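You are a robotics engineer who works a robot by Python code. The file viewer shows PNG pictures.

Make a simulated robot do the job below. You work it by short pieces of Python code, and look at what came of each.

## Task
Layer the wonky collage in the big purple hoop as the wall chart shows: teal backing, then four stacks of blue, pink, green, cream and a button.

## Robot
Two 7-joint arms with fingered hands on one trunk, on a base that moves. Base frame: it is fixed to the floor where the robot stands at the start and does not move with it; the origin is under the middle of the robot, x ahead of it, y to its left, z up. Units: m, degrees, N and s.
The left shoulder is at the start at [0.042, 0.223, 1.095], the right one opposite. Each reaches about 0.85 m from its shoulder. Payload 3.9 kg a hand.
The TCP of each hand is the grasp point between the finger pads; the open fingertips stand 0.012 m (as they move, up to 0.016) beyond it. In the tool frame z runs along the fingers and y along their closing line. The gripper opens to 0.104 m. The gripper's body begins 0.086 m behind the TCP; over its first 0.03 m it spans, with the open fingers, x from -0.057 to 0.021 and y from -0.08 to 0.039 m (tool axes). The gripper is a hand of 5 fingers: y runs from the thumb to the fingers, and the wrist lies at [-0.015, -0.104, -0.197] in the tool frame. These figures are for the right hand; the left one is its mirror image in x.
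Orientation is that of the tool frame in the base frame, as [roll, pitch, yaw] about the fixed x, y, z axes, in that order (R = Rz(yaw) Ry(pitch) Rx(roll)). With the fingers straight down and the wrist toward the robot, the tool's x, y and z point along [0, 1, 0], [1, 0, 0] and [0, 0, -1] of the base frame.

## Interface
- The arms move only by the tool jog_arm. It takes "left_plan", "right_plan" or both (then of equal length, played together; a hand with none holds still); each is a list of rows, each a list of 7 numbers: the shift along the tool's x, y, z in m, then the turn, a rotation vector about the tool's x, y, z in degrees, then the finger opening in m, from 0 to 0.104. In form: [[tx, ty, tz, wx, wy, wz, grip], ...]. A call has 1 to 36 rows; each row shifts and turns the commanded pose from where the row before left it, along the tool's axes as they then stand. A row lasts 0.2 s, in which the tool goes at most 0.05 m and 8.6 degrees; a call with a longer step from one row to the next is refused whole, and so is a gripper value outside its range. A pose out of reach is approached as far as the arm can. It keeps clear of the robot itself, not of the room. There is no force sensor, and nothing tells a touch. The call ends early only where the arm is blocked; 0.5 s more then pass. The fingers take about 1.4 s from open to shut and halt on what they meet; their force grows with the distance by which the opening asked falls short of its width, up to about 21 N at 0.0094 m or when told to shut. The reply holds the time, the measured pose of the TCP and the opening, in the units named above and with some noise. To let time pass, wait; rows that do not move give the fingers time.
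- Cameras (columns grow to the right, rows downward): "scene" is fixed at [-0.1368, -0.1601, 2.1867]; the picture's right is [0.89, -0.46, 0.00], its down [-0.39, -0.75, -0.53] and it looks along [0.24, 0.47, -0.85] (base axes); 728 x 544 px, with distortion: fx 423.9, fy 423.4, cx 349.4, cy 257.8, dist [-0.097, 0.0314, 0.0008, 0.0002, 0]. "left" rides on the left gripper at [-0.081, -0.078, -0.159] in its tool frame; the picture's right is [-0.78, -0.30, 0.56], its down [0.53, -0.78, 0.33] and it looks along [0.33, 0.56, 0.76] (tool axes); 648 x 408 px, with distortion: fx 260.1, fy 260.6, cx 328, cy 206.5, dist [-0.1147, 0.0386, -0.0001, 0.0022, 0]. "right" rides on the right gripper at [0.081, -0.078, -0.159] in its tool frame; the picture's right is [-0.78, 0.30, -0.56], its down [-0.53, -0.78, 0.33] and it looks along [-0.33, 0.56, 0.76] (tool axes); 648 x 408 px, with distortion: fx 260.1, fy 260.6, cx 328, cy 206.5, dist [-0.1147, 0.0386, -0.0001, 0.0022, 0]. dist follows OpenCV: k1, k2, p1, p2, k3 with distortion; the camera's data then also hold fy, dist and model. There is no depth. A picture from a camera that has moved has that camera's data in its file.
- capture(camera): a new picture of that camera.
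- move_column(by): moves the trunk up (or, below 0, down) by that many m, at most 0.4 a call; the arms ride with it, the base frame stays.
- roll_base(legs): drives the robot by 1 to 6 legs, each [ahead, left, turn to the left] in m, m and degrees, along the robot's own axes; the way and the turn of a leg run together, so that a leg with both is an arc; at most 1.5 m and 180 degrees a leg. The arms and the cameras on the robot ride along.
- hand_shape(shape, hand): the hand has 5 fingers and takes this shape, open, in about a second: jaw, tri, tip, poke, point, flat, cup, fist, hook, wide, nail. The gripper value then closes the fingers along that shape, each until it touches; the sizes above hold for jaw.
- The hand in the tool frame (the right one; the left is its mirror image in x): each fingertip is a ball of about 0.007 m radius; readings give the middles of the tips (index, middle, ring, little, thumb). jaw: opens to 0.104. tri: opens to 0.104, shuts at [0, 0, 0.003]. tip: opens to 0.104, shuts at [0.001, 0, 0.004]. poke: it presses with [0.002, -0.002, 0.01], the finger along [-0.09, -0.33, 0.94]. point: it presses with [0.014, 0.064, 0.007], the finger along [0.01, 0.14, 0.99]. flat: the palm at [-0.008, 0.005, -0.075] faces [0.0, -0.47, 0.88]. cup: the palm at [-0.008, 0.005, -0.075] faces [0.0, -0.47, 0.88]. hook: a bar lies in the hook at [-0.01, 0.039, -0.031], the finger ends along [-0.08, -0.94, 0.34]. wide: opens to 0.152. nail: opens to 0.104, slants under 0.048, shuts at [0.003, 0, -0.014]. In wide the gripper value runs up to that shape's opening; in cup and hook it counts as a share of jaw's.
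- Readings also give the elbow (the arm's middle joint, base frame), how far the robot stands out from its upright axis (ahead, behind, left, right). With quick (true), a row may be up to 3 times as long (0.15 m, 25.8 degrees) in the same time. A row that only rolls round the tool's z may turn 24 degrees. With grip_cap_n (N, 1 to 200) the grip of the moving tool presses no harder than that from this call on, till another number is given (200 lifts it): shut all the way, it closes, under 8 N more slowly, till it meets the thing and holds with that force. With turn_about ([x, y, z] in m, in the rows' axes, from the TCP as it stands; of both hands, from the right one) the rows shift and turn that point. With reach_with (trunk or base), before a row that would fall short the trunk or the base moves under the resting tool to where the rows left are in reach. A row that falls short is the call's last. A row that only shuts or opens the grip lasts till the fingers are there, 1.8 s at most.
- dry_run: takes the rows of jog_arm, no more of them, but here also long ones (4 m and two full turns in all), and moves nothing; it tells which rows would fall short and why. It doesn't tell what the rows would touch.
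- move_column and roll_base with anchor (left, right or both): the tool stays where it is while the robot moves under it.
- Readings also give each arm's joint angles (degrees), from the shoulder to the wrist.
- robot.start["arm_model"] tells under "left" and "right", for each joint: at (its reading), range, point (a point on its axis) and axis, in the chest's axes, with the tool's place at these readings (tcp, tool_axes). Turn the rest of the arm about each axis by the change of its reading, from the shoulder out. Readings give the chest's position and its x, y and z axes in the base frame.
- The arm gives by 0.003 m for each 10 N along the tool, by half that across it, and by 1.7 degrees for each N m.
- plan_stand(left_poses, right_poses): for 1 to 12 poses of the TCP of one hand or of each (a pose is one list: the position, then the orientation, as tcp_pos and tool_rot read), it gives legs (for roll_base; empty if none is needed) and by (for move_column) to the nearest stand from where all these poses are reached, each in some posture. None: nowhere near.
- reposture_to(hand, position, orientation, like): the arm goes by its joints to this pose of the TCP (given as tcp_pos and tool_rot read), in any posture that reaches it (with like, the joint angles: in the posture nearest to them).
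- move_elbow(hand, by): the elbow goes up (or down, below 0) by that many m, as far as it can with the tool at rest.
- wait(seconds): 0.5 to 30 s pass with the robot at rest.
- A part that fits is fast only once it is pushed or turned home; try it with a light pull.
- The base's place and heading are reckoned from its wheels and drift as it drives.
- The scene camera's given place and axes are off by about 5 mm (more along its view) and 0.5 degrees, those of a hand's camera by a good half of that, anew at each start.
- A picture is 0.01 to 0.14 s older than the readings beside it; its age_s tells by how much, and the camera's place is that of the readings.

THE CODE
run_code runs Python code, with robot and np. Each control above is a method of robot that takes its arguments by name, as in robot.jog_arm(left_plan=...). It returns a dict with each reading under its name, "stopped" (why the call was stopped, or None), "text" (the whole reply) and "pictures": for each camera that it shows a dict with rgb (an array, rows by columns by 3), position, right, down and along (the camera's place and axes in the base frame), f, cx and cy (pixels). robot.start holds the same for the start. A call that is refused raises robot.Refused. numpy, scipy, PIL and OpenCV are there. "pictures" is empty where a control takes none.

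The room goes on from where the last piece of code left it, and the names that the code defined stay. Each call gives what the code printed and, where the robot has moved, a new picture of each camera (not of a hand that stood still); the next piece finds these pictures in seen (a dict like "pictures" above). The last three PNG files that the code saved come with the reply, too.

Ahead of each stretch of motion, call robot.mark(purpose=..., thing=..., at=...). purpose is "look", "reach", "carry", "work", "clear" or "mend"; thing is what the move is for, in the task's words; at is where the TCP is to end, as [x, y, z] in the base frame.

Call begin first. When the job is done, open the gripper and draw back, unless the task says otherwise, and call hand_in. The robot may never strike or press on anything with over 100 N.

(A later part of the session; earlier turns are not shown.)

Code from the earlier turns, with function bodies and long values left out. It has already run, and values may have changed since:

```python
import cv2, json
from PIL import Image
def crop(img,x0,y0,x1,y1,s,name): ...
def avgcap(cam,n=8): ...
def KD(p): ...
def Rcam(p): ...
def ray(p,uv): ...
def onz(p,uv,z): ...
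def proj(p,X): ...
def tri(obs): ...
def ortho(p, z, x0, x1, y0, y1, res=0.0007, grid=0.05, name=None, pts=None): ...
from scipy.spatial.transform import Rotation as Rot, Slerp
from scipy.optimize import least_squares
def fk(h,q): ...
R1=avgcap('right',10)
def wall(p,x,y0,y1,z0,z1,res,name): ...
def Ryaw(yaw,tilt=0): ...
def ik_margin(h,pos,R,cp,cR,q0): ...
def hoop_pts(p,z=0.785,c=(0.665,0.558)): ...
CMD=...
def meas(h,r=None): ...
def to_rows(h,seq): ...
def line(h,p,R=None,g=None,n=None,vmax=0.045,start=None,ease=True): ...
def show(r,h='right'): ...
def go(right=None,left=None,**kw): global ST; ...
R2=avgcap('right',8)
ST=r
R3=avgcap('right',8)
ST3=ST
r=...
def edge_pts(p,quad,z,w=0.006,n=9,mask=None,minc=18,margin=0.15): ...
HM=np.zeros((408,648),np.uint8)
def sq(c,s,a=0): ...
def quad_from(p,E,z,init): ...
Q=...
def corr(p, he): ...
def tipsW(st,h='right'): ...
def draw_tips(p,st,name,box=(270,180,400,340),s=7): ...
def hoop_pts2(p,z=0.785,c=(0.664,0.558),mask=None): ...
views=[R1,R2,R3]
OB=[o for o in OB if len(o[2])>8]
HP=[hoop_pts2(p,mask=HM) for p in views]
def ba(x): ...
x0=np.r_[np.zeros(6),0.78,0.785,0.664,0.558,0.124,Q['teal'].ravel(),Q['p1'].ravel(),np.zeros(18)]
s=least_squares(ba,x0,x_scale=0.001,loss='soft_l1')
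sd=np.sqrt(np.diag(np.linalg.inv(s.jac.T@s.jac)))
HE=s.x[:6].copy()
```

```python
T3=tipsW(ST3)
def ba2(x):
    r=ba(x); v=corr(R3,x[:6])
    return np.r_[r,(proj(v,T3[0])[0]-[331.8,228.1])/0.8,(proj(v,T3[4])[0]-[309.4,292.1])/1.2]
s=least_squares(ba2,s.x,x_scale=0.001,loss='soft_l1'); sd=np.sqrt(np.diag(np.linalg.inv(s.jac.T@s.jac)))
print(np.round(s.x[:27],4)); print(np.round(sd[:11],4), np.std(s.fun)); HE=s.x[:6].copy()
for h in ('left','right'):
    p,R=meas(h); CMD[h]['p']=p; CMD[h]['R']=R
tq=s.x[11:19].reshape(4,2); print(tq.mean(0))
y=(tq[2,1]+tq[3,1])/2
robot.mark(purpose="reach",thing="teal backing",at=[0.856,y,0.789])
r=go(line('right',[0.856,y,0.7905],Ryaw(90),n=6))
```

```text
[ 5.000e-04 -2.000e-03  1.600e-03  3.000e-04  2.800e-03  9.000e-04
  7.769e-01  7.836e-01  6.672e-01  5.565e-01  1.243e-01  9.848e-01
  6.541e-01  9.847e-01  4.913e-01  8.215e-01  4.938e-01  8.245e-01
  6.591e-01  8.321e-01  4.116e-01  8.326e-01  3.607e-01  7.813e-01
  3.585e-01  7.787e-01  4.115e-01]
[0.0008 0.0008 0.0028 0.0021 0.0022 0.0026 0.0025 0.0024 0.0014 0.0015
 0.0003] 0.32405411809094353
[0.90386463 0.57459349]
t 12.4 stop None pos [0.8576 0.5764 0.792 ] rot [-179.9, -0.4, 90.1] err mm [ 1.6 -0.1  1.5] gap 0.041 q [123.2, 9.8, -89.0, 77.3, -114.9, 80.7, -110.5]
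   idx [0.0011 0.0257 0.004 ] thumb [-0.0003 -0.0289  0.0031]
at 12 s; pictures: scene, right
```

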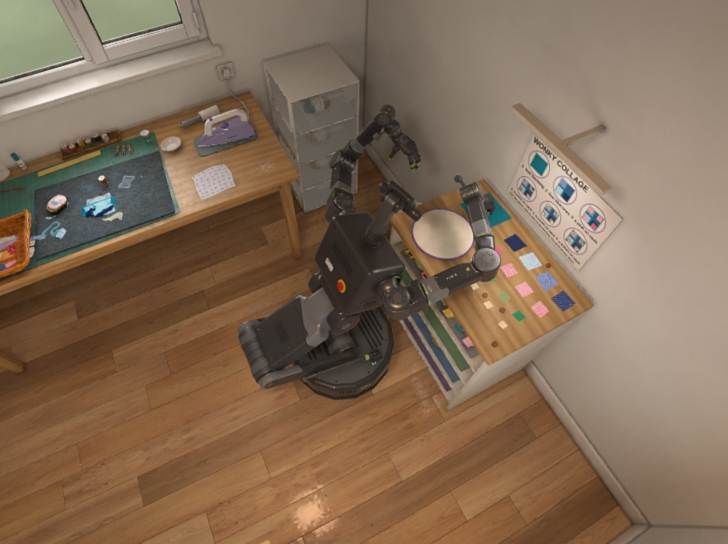

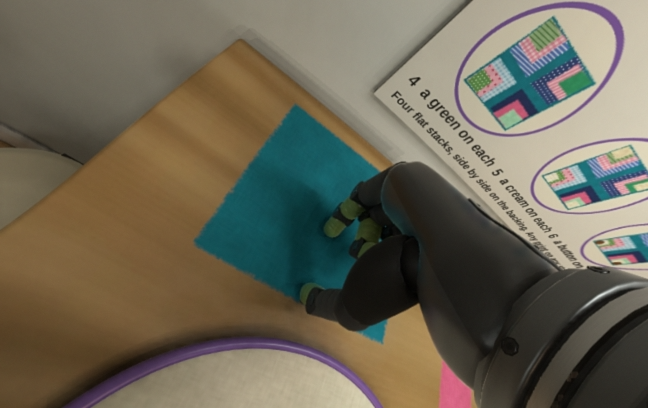

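```python
R4=avgcap('right',6); ST4=ST
print(ST['text'])
draw_tips(corr(R4,HE),ST,'a.png',box=(250,190,400,350))
ortho(corr(R4,HE),0.78,0.75,1.03,0.45,0.72,res=0.0003,name='b.png',pts=tipsW(ST)[[0,4]],grid=0.02)
wall(R4,1.012,0.13,0.61,0.80,1.0,0.00035,'c.png')
```

```text
time: 12.4
left_tcp_pos: [0.6602, 0.8919, 0.8921]
left_tool_rot: [-180.0, -0.1, 29.9]
left_finger_gap: 0.1036
left_shape: jaw
left_fingertips: [[-0.0057, 0.0582, 0.0024], [0.0109, 0.0594, 0.0044], [0.0281, 0.0599, -0.0002], [0.0428, 0.0563, -0.0197], [-0.0003, -0.0592, 0.0023]]
left_joint angles: [85.5, 60.6, -11.5, 101.3, 103.4, -111.3, -19.5]
left_elbow: [0.4563, 1.0488, 0.8429]
right_tcp_pos: [0.8576, 0.5764, 0.792]
right_tool_rot: [-179.9, -0.4, 90.1]
right_finger_gap: 0.041
right_shape: tip
right_fingertips: [[0.0011, 0.0257, 0.004], [-0.009, -0.0039, -0.0466], [-0.0256, -0.0073, -0.055], [-0.0365, -0.0084, -0.062], [-0.0003, -0.0289, 0.0031]]
right_joint angles: [123.2, 9.8, -89.0, 77.3, -114.9, 80.7, -110.5]
right_elbow: [0.62, 0.2839, 0.9613]
right joints allow a turn about the tool's z of: [70.0, -40.0]
trunk travel left (down, up): [-0.055, 0.336]
robot x, y, heading: [0.1813, 0.5425, 0.2]
stands out: [0.729, 0.456, 0.582, 0.32]
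chest position: [0.264, 0.5452, 0.9183]
chest axes: [[0.9209, 0.0003, -0.3897], [-0.0011, 1.0, -0.0018], [0.3897, 0.0021, 0.9209]]
at 12 s; pictures: a.png, b.png, c.png
```

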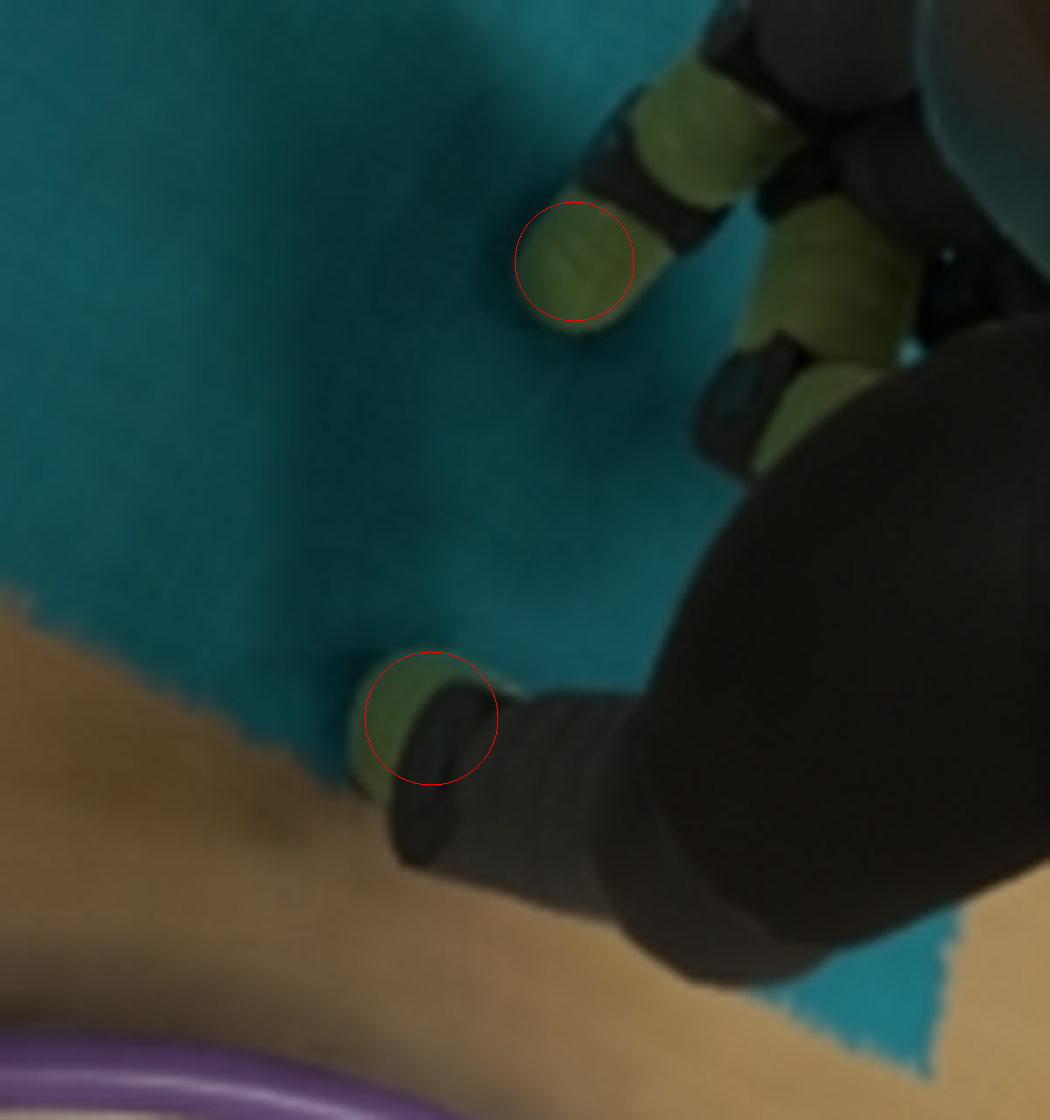

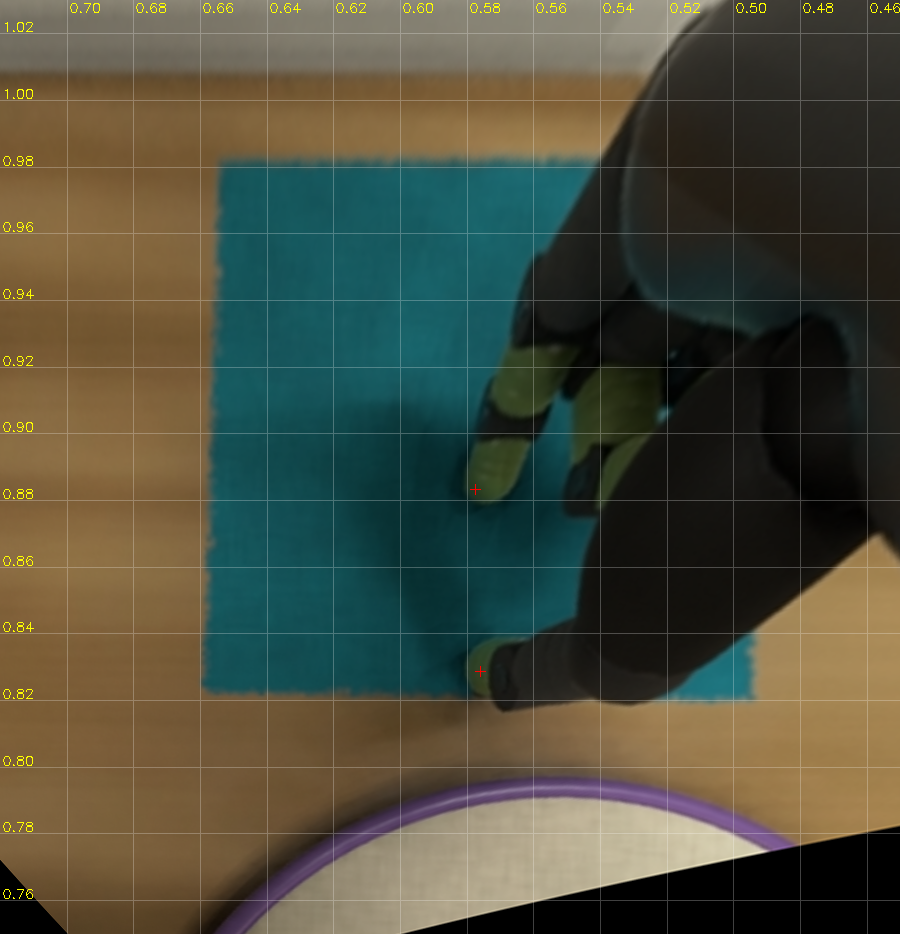

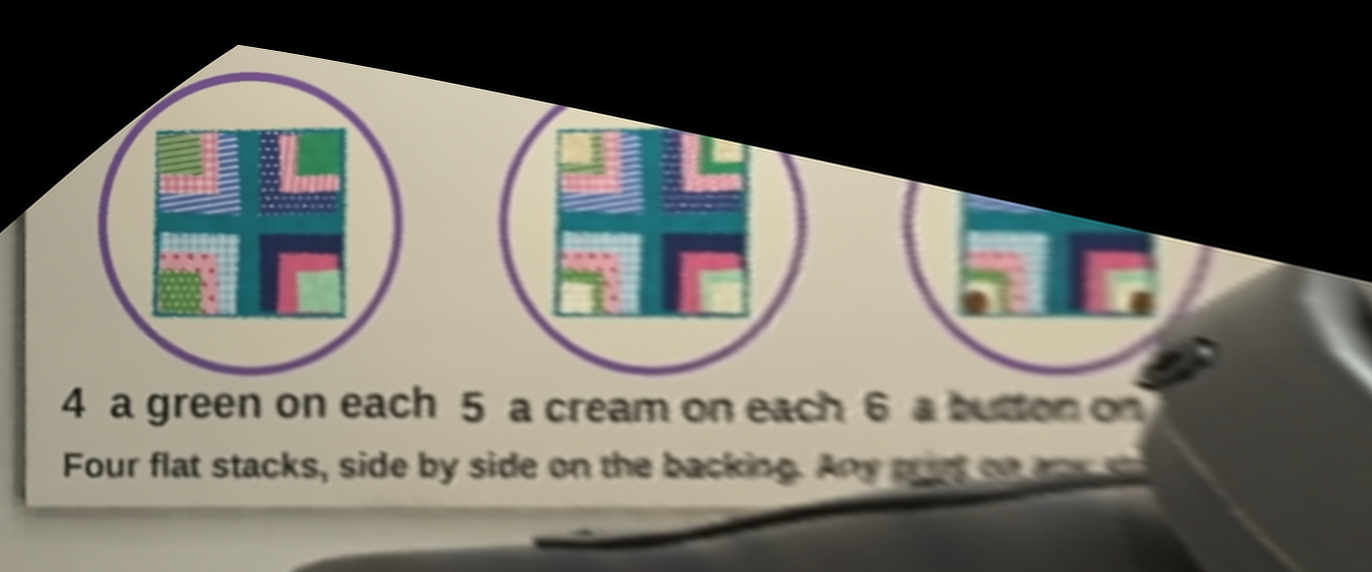

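```python
p=CMD['right']['p'].copy(); p[2]=0.790
seq=[(p,Ryaw(90),g) for g in (0.032,0.024,0.016,0.008,0.0,0.0)]
r=go(seq)
R5=avgcap('right',4)
draw_tips(corr(R5,HE),ST,'a.png',box=(190,100,400,350),s=4)
```

```text
t 14.5 stop None pos [0.8581 0.5769 0.791 ] rot [179.8, -0.2, 90.2] err mm [2.1 0.4 1. ] gap 0.0105 q [123.2, 9.8, -89.2, 77.6, -115.3, 80.5, -110.2]
   idx [0.0017 0.0071 0.0023] thumb [ 0.     -0.0057 -0.0003]
at 15 s; pictures: scene, right, a.png
```

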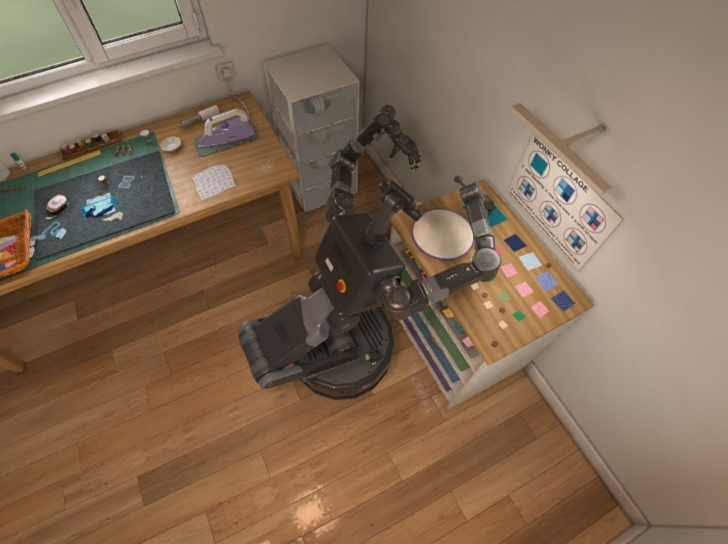

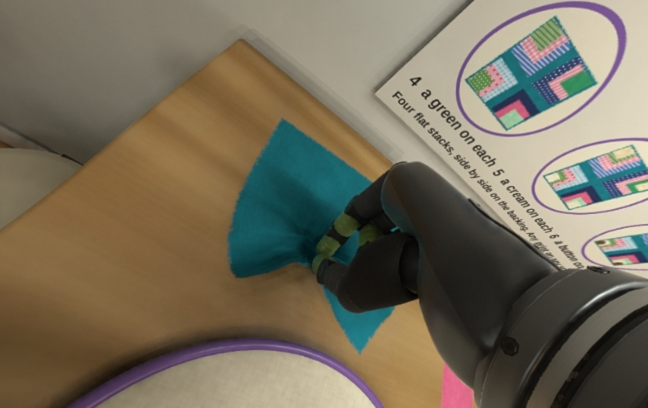

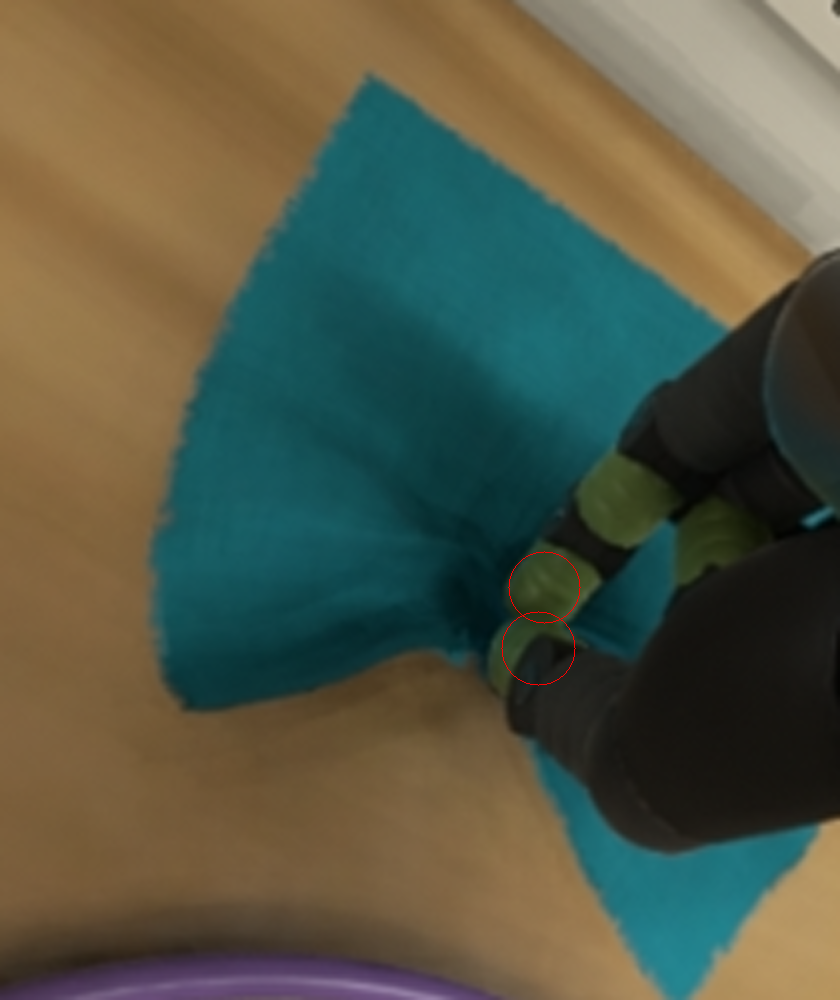

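```python
from scipy.interpolate import CubicSpline, PchipInterpolator
def path(h,wps,R=None,g=None,vmax=0.04,n=None,rspan=(0.0,1.0),gspan=(0.0,1.0)):
    # smooth path through waypoints, eased in time
    P=np.vstack([CMD[h]['p']]+[np.array(w,float) for w in wps])
    d=np.r_[0,np.cumsum(np.linalg.norm(np.diff(P,axis=0),axis=1))]
    sp=PchipInterpolator(d,P,axis=0)
    u=np.linspace(0,d[-1],400); C=sp(u); L=np.r_[0,np.cumsum(np.linalg.norm(np.diff(C,axis=0),axis=1))]
    R0_=CMD[h]['R']; R=R0_ if R is None else R; g0=CMD[h]['g']; g=g0 if g is None else g
    rv=Rot.from_matrix(R0_.T@R).as_rotvec()
    if n is None: n=int(max(3,np.ceil(1.5*L[-1]/vmax)))
    while True:
        t=np.arange(1,n+1)/n; s_=3*t**2-2*t**3
        a=np.clip((t-rspan[0])/(rspan[1]-rspan[0]),0,1); a=0.5*a+0.5*(3*a**2-2*a**3)
        if np.max(np.diff(np.r_[0,a]))*np.degrees(np.linalg.norm(rv))<8.4: break
        n+=1
    b=np.clip((t-gspan[0])/(gspan[1]-gspan[0]),0,1)
    X=sp(np.interp(s_*L[-1],L,u))
    return [(X[i],R0_@Rot.from_rotvec(rv*a[i]).as_matrix(),g0+(g-g0)*b[i]) for i in range(n)]
robot.mark(purpose="carry",thing="teal backing",at=[0.622,0.5575,0.80])
seq=path('right',[[0.845,0.576,0.815],[0.79,0.571,0.828],[0.68,0.562,0.822]],Ryaw(91),vmax=0.025)
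print(len(seq)); r=go(seq)
R6=avgcap('right',4); L6=avgcap('left',4); S6=avgcap('scene',4)
crop(L6['rgb'],240,0,500,170,4,'a.png'); crop(S6['rgb'],390,160,540,290,6,'b.png')
```

```text
12
t 17.5 stop None pos [0.6807 0.5602 0.8199] rot [-179.7, 0.0, 90.9] err mm [ 0.7 -1.8 -2.1] gap 0.0055 q [129.5, 17.6, -83.8, 115.3, -107.7, 97.4, -85.1]
   idx [0.0017 0.0068 0.0024] thumb [-0.0005 -0.0055  0.0012]
at 18 s; pictures: scene, right, a.png, b.png
```

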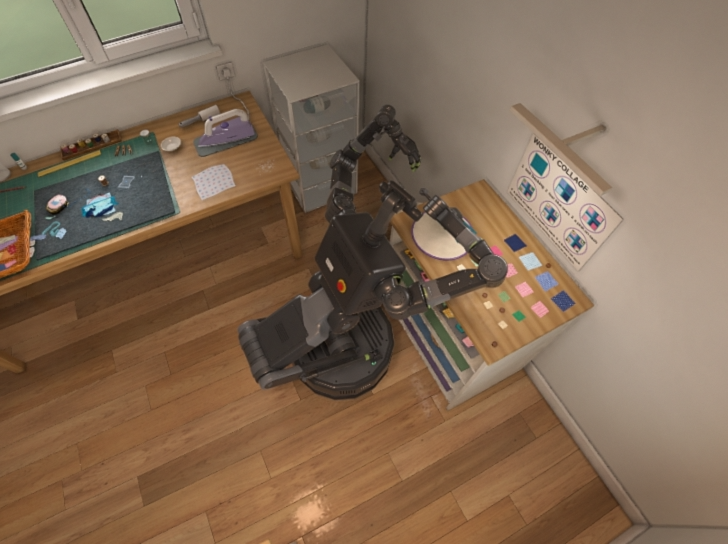

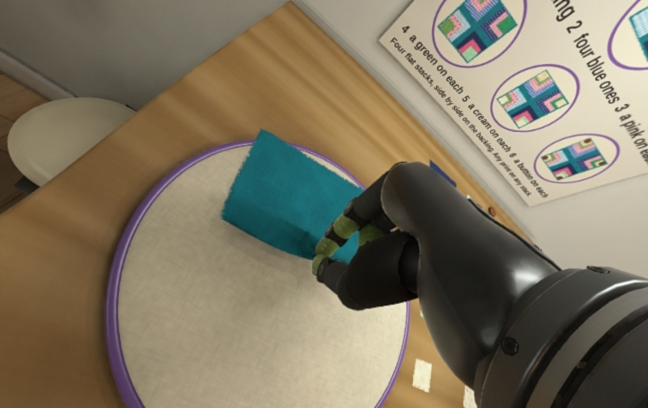

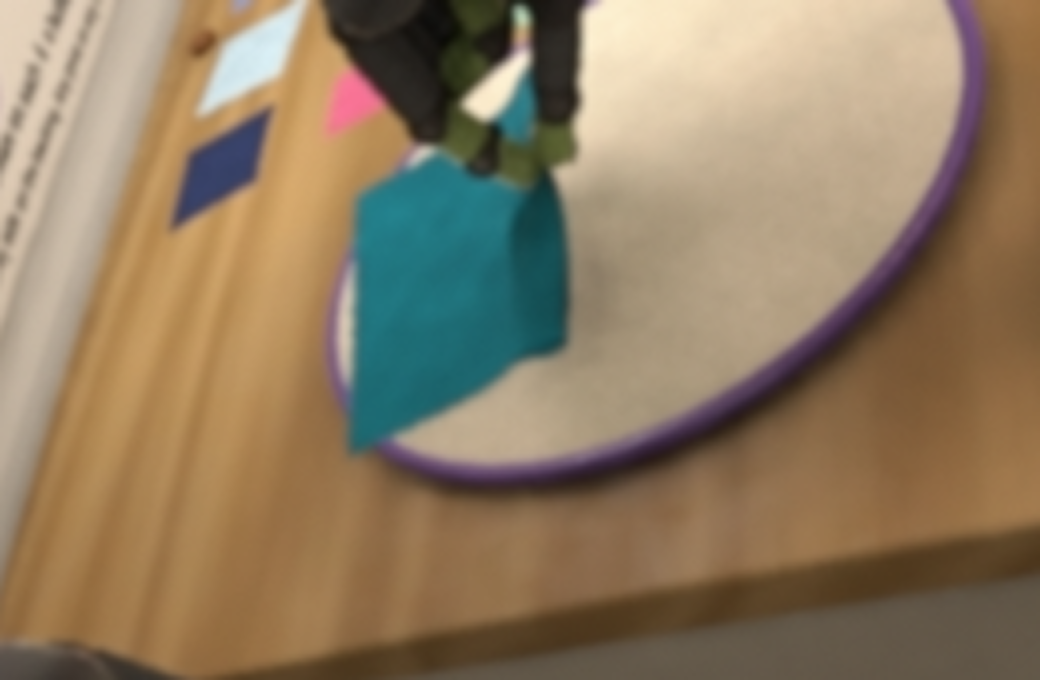

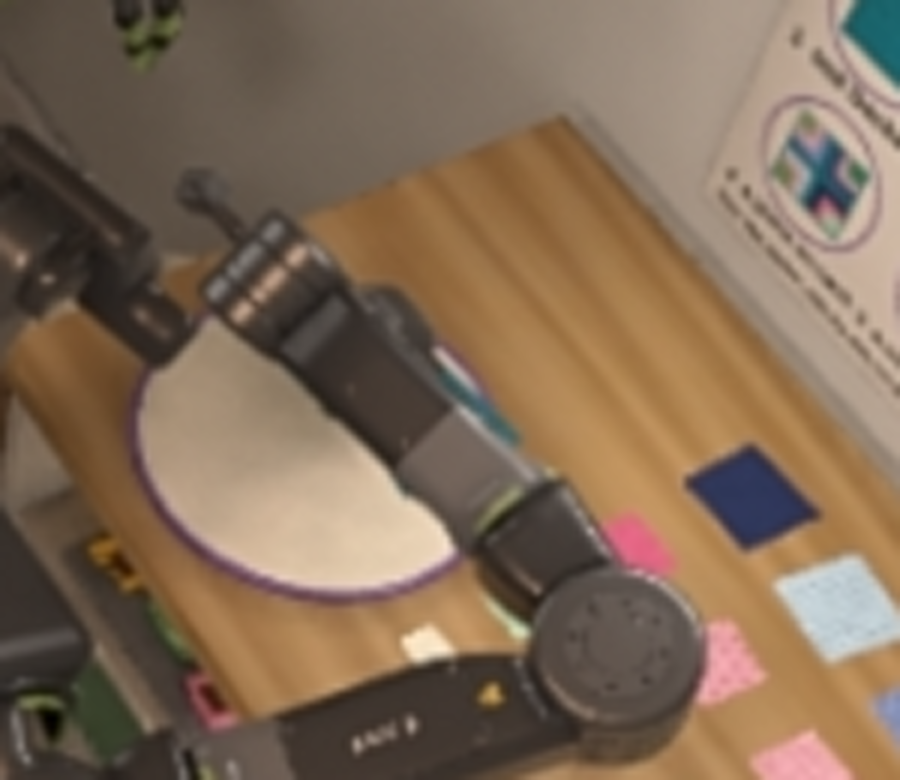

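```python
ortho(corr(R6,HE),0.788,0.52,0.85,0.40,0.72,res=0.0003,name='a.png',pts=tipsW(ST)[[0,4]],grid=0.02)
ortho(L6,0.788,0.52,0.85,0.40,0.72,res=0.0003,name='b.png',pts=tipsW(ST)[[0,4]],grid=0.02)
print(ST['chest position'],ST['left_tcp_pos'])
```

```text
[0.2657, 0.5465, 0.9174] [0.6606, 0.8917, 0.8919]
at 18 s; pictures: a.png, b.png
```

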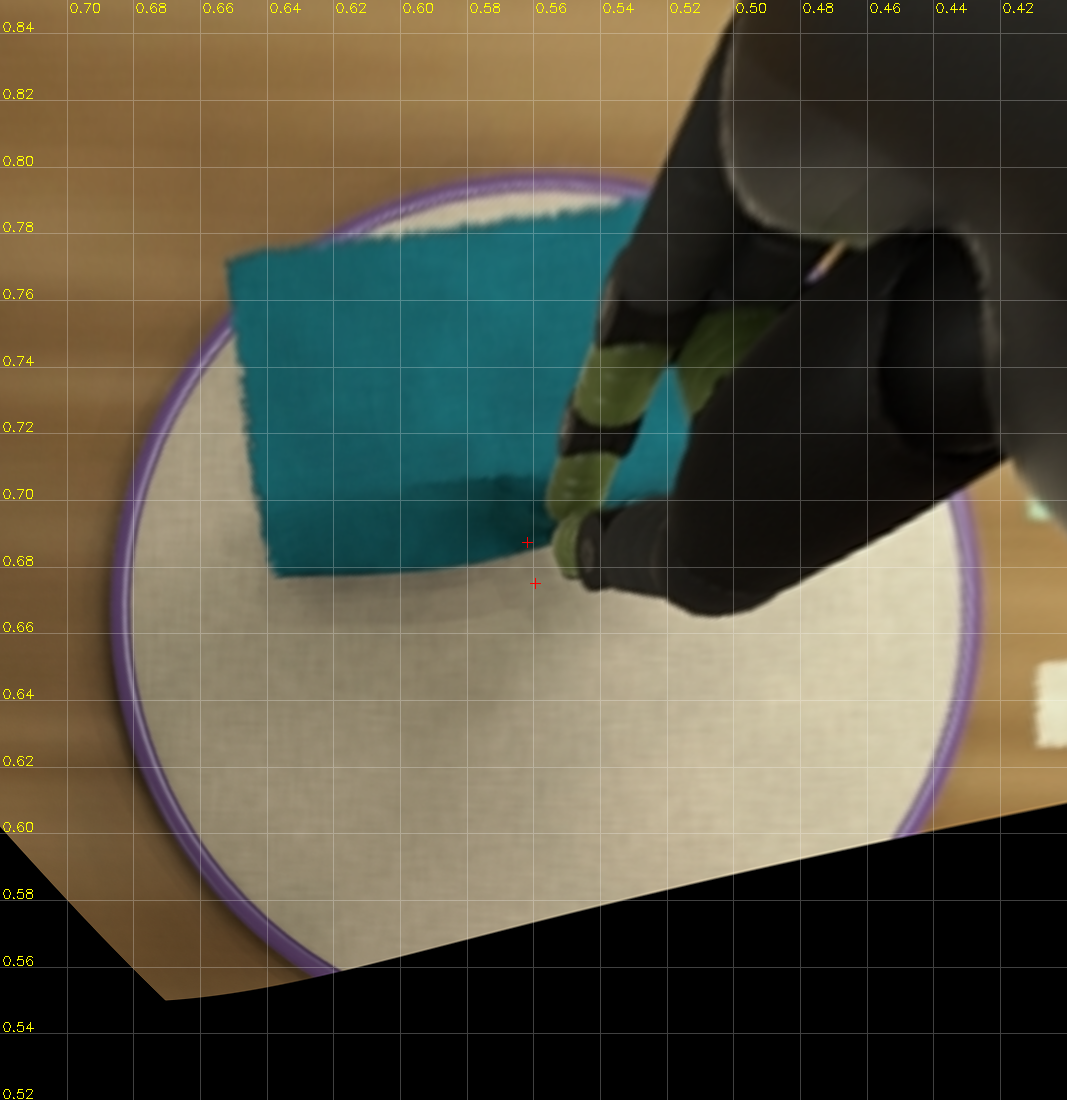

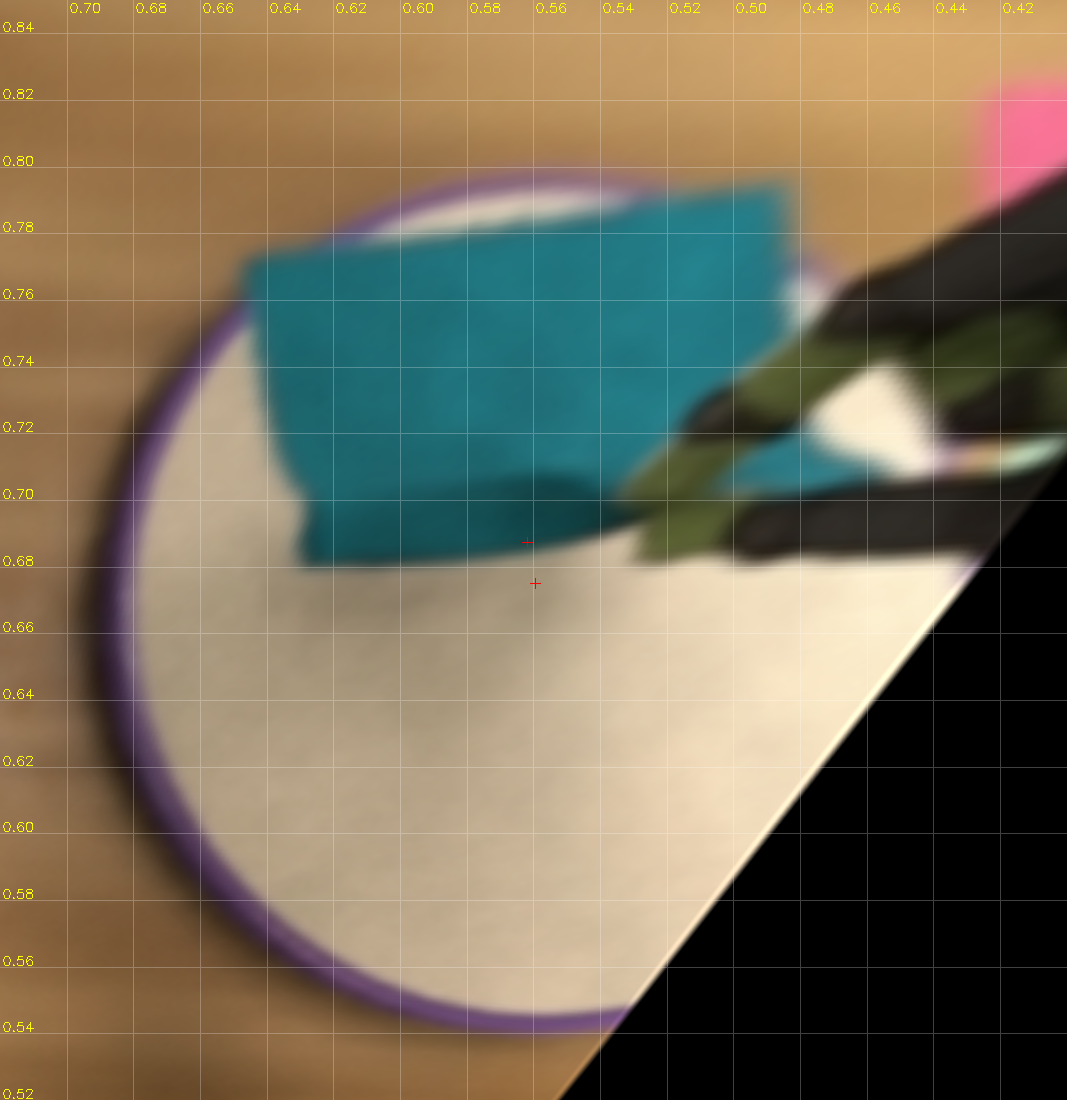

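```python
robot.mark(purpose="carry",thing="teal backing",at=[0.645,0.558,0.803])
seq=path('right',[[0.66,0.559,0.814],[0.644,0.558,0.804]],Ryaw(84),n=6)
r=go(seq)
def look(n=4,left=True):
    global RC,LC
    RC=corr(avgcap('right',n),HE)
    if left: LC=avgcap('left',n)
look()
ortho(RC,0.788,0.52,0.82,0.40,0.72,res=0.0003,name='a.png',pts=tipsW(ST)[[0,4]],grid=0.02)
crop(LC['rgb'],280,0,500,140,5,'b.png')
```

```text
t 19.3 stop None pos [0.6455 0.5576 0.8027] rot [-179.9, 0.1, 83.9] err mm [ 1.5 -0.4 -1.3] gap 0.0055 q [133.9, 15.0, -89.2, 121.0, -103.9, 98.5, -69.7]
   idx [0.0017 0.0068 0.0024] thumb [-0.0008 -0.0063  0.0016]
at 19 s; pictures: scene, right, a.png, b.png
```

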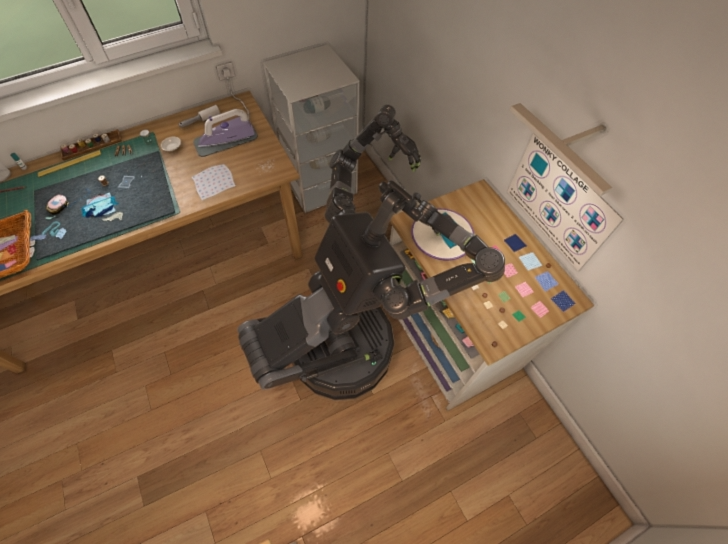

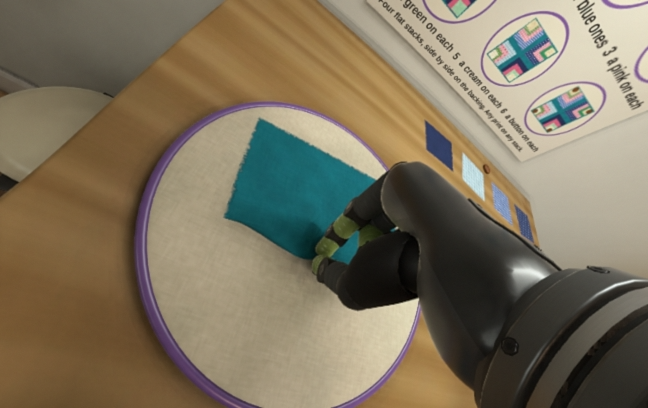

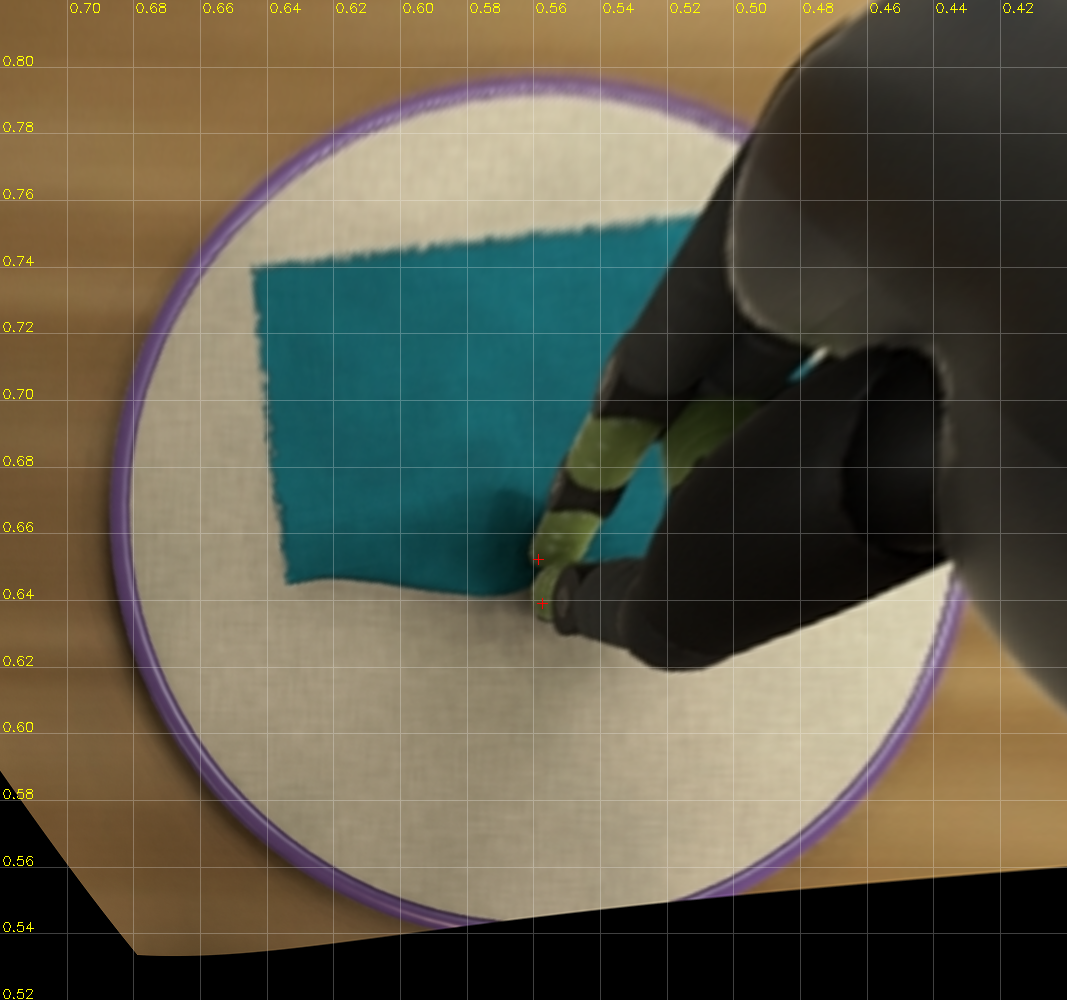

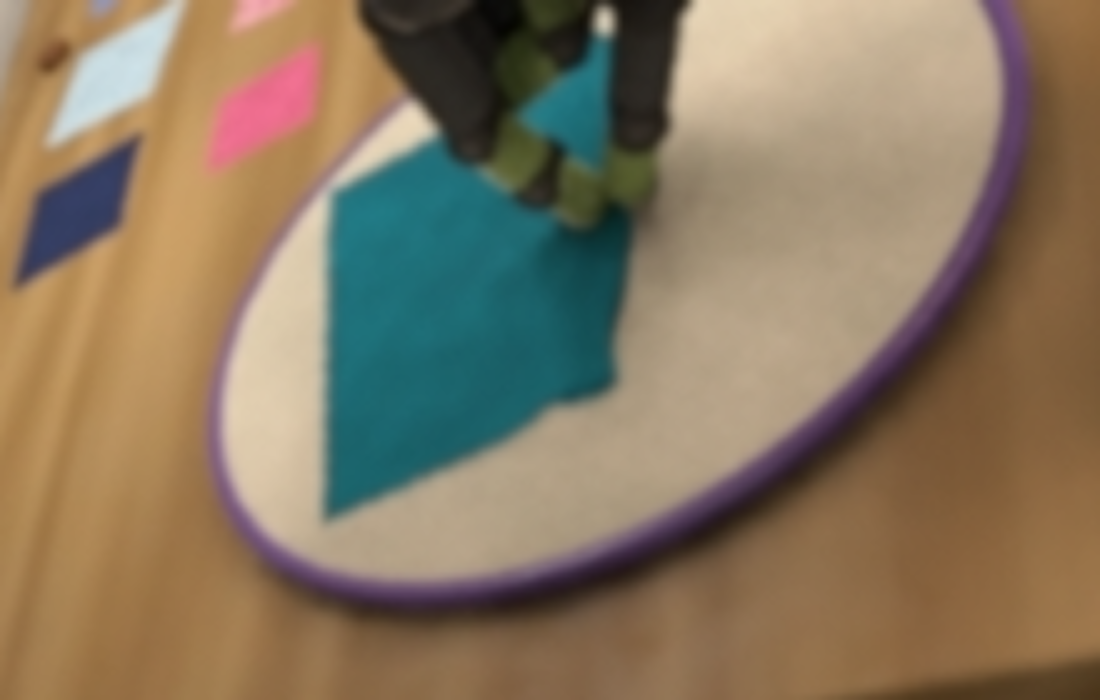

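```python
def enh(img,gamma=0.6):
    return (255*(img/255.)**gamma).astype(np.uint8)
look(10)
crop(enh(RC['rgb']),210,170,400,290,7,'a.png')
crop(enh(R6['rgb']),210,170,400,290,7,'b.png')
im=ortho(corr(R5,HE),0.781,0.78,1.0,0.45,0.70,res=0.00025,grid=0.02); Image.fromarray(enh(im)).save('c.png')
```

```text
at 19 s; pictures: a.png, b.png, c.png
```

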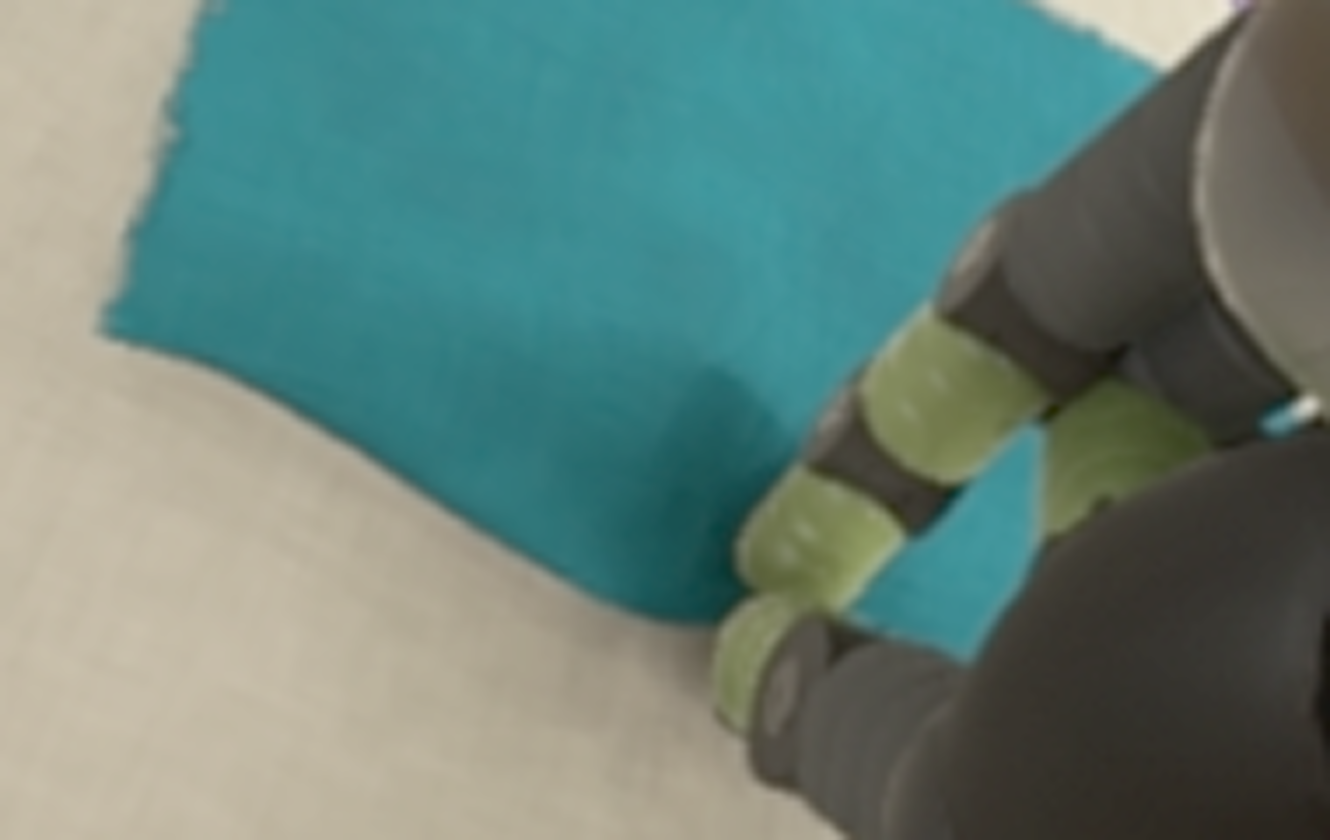

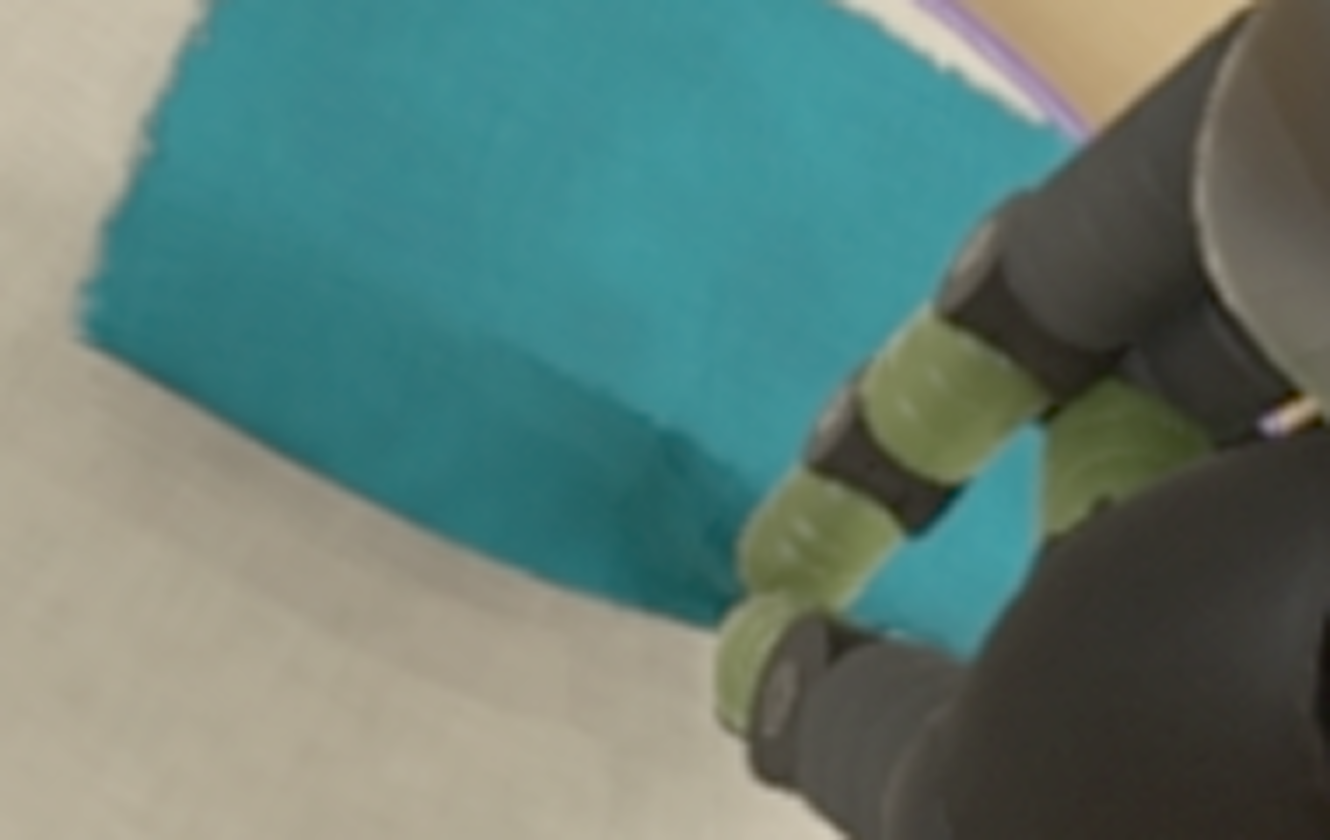

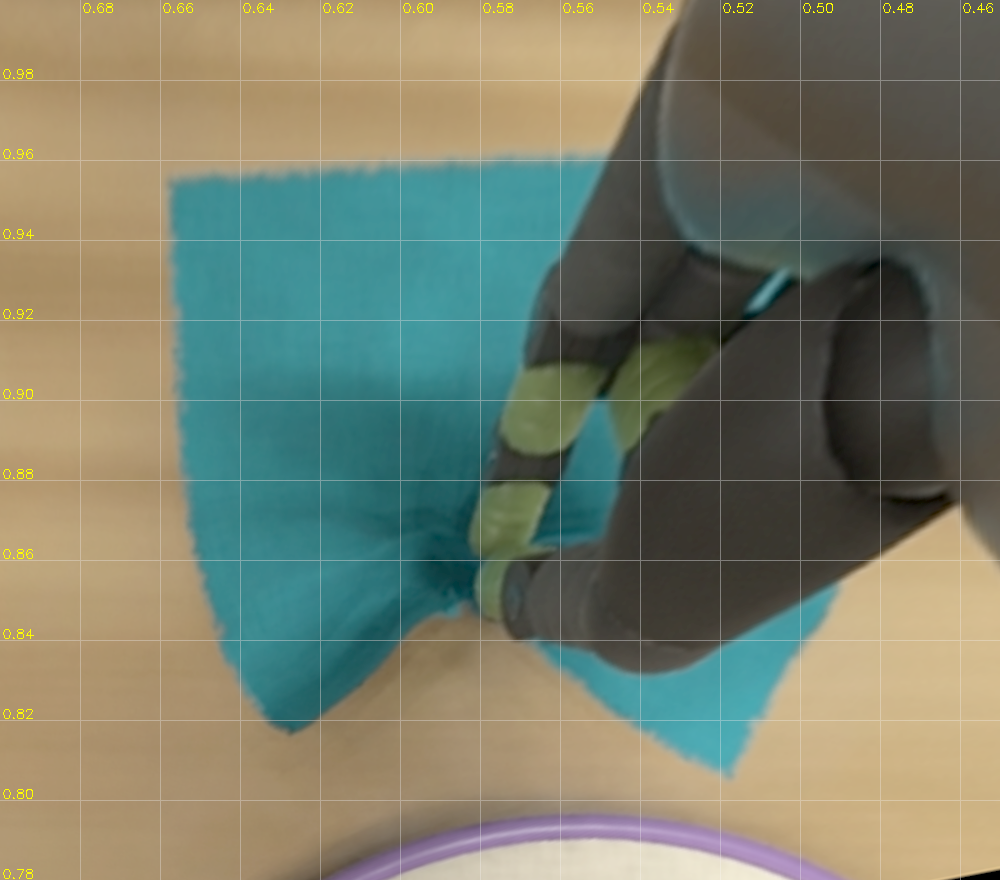

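```python
robot.mark(purpose="work",thing="teal backing",at=[0.62,0.558,0.80])
p0=np.array([0.643,0.557,0.8003]); R=CMD['right']['R']; yv=R[:,1]
seq=[(p0,R,0.0)]+[(p0-yv*g/2,R,g) for g in (0.01,0.02,0.03,0.04,0.05,0.05)]
r=go(seq); look()
ortho(RC,0.788,0.52,0.82,0.40,0.72,res=0.0003,name='a.png',pts=tipsW(ST)[[0,4]],grid=0.02)
crop(LC['rgb'],280,0,500,140,5,'b.png')
```

```text
t 21.2 stop None pos [0.6197 0.5588 0.8   ] rot [-179.9, 0.0, 83.9] err mm [ 1.6 -0.8 -0.3] gap 0.0635 q [136.3, 13.6, -89.3, 124.5, -101.0, 98.7, -64.6]
   idx [-0.0011  0.0422  0.0029] thumb [ 0.0007 -0.0413  0.0018]
at 22 s; pictures: scene, right, a.png, b.png
```

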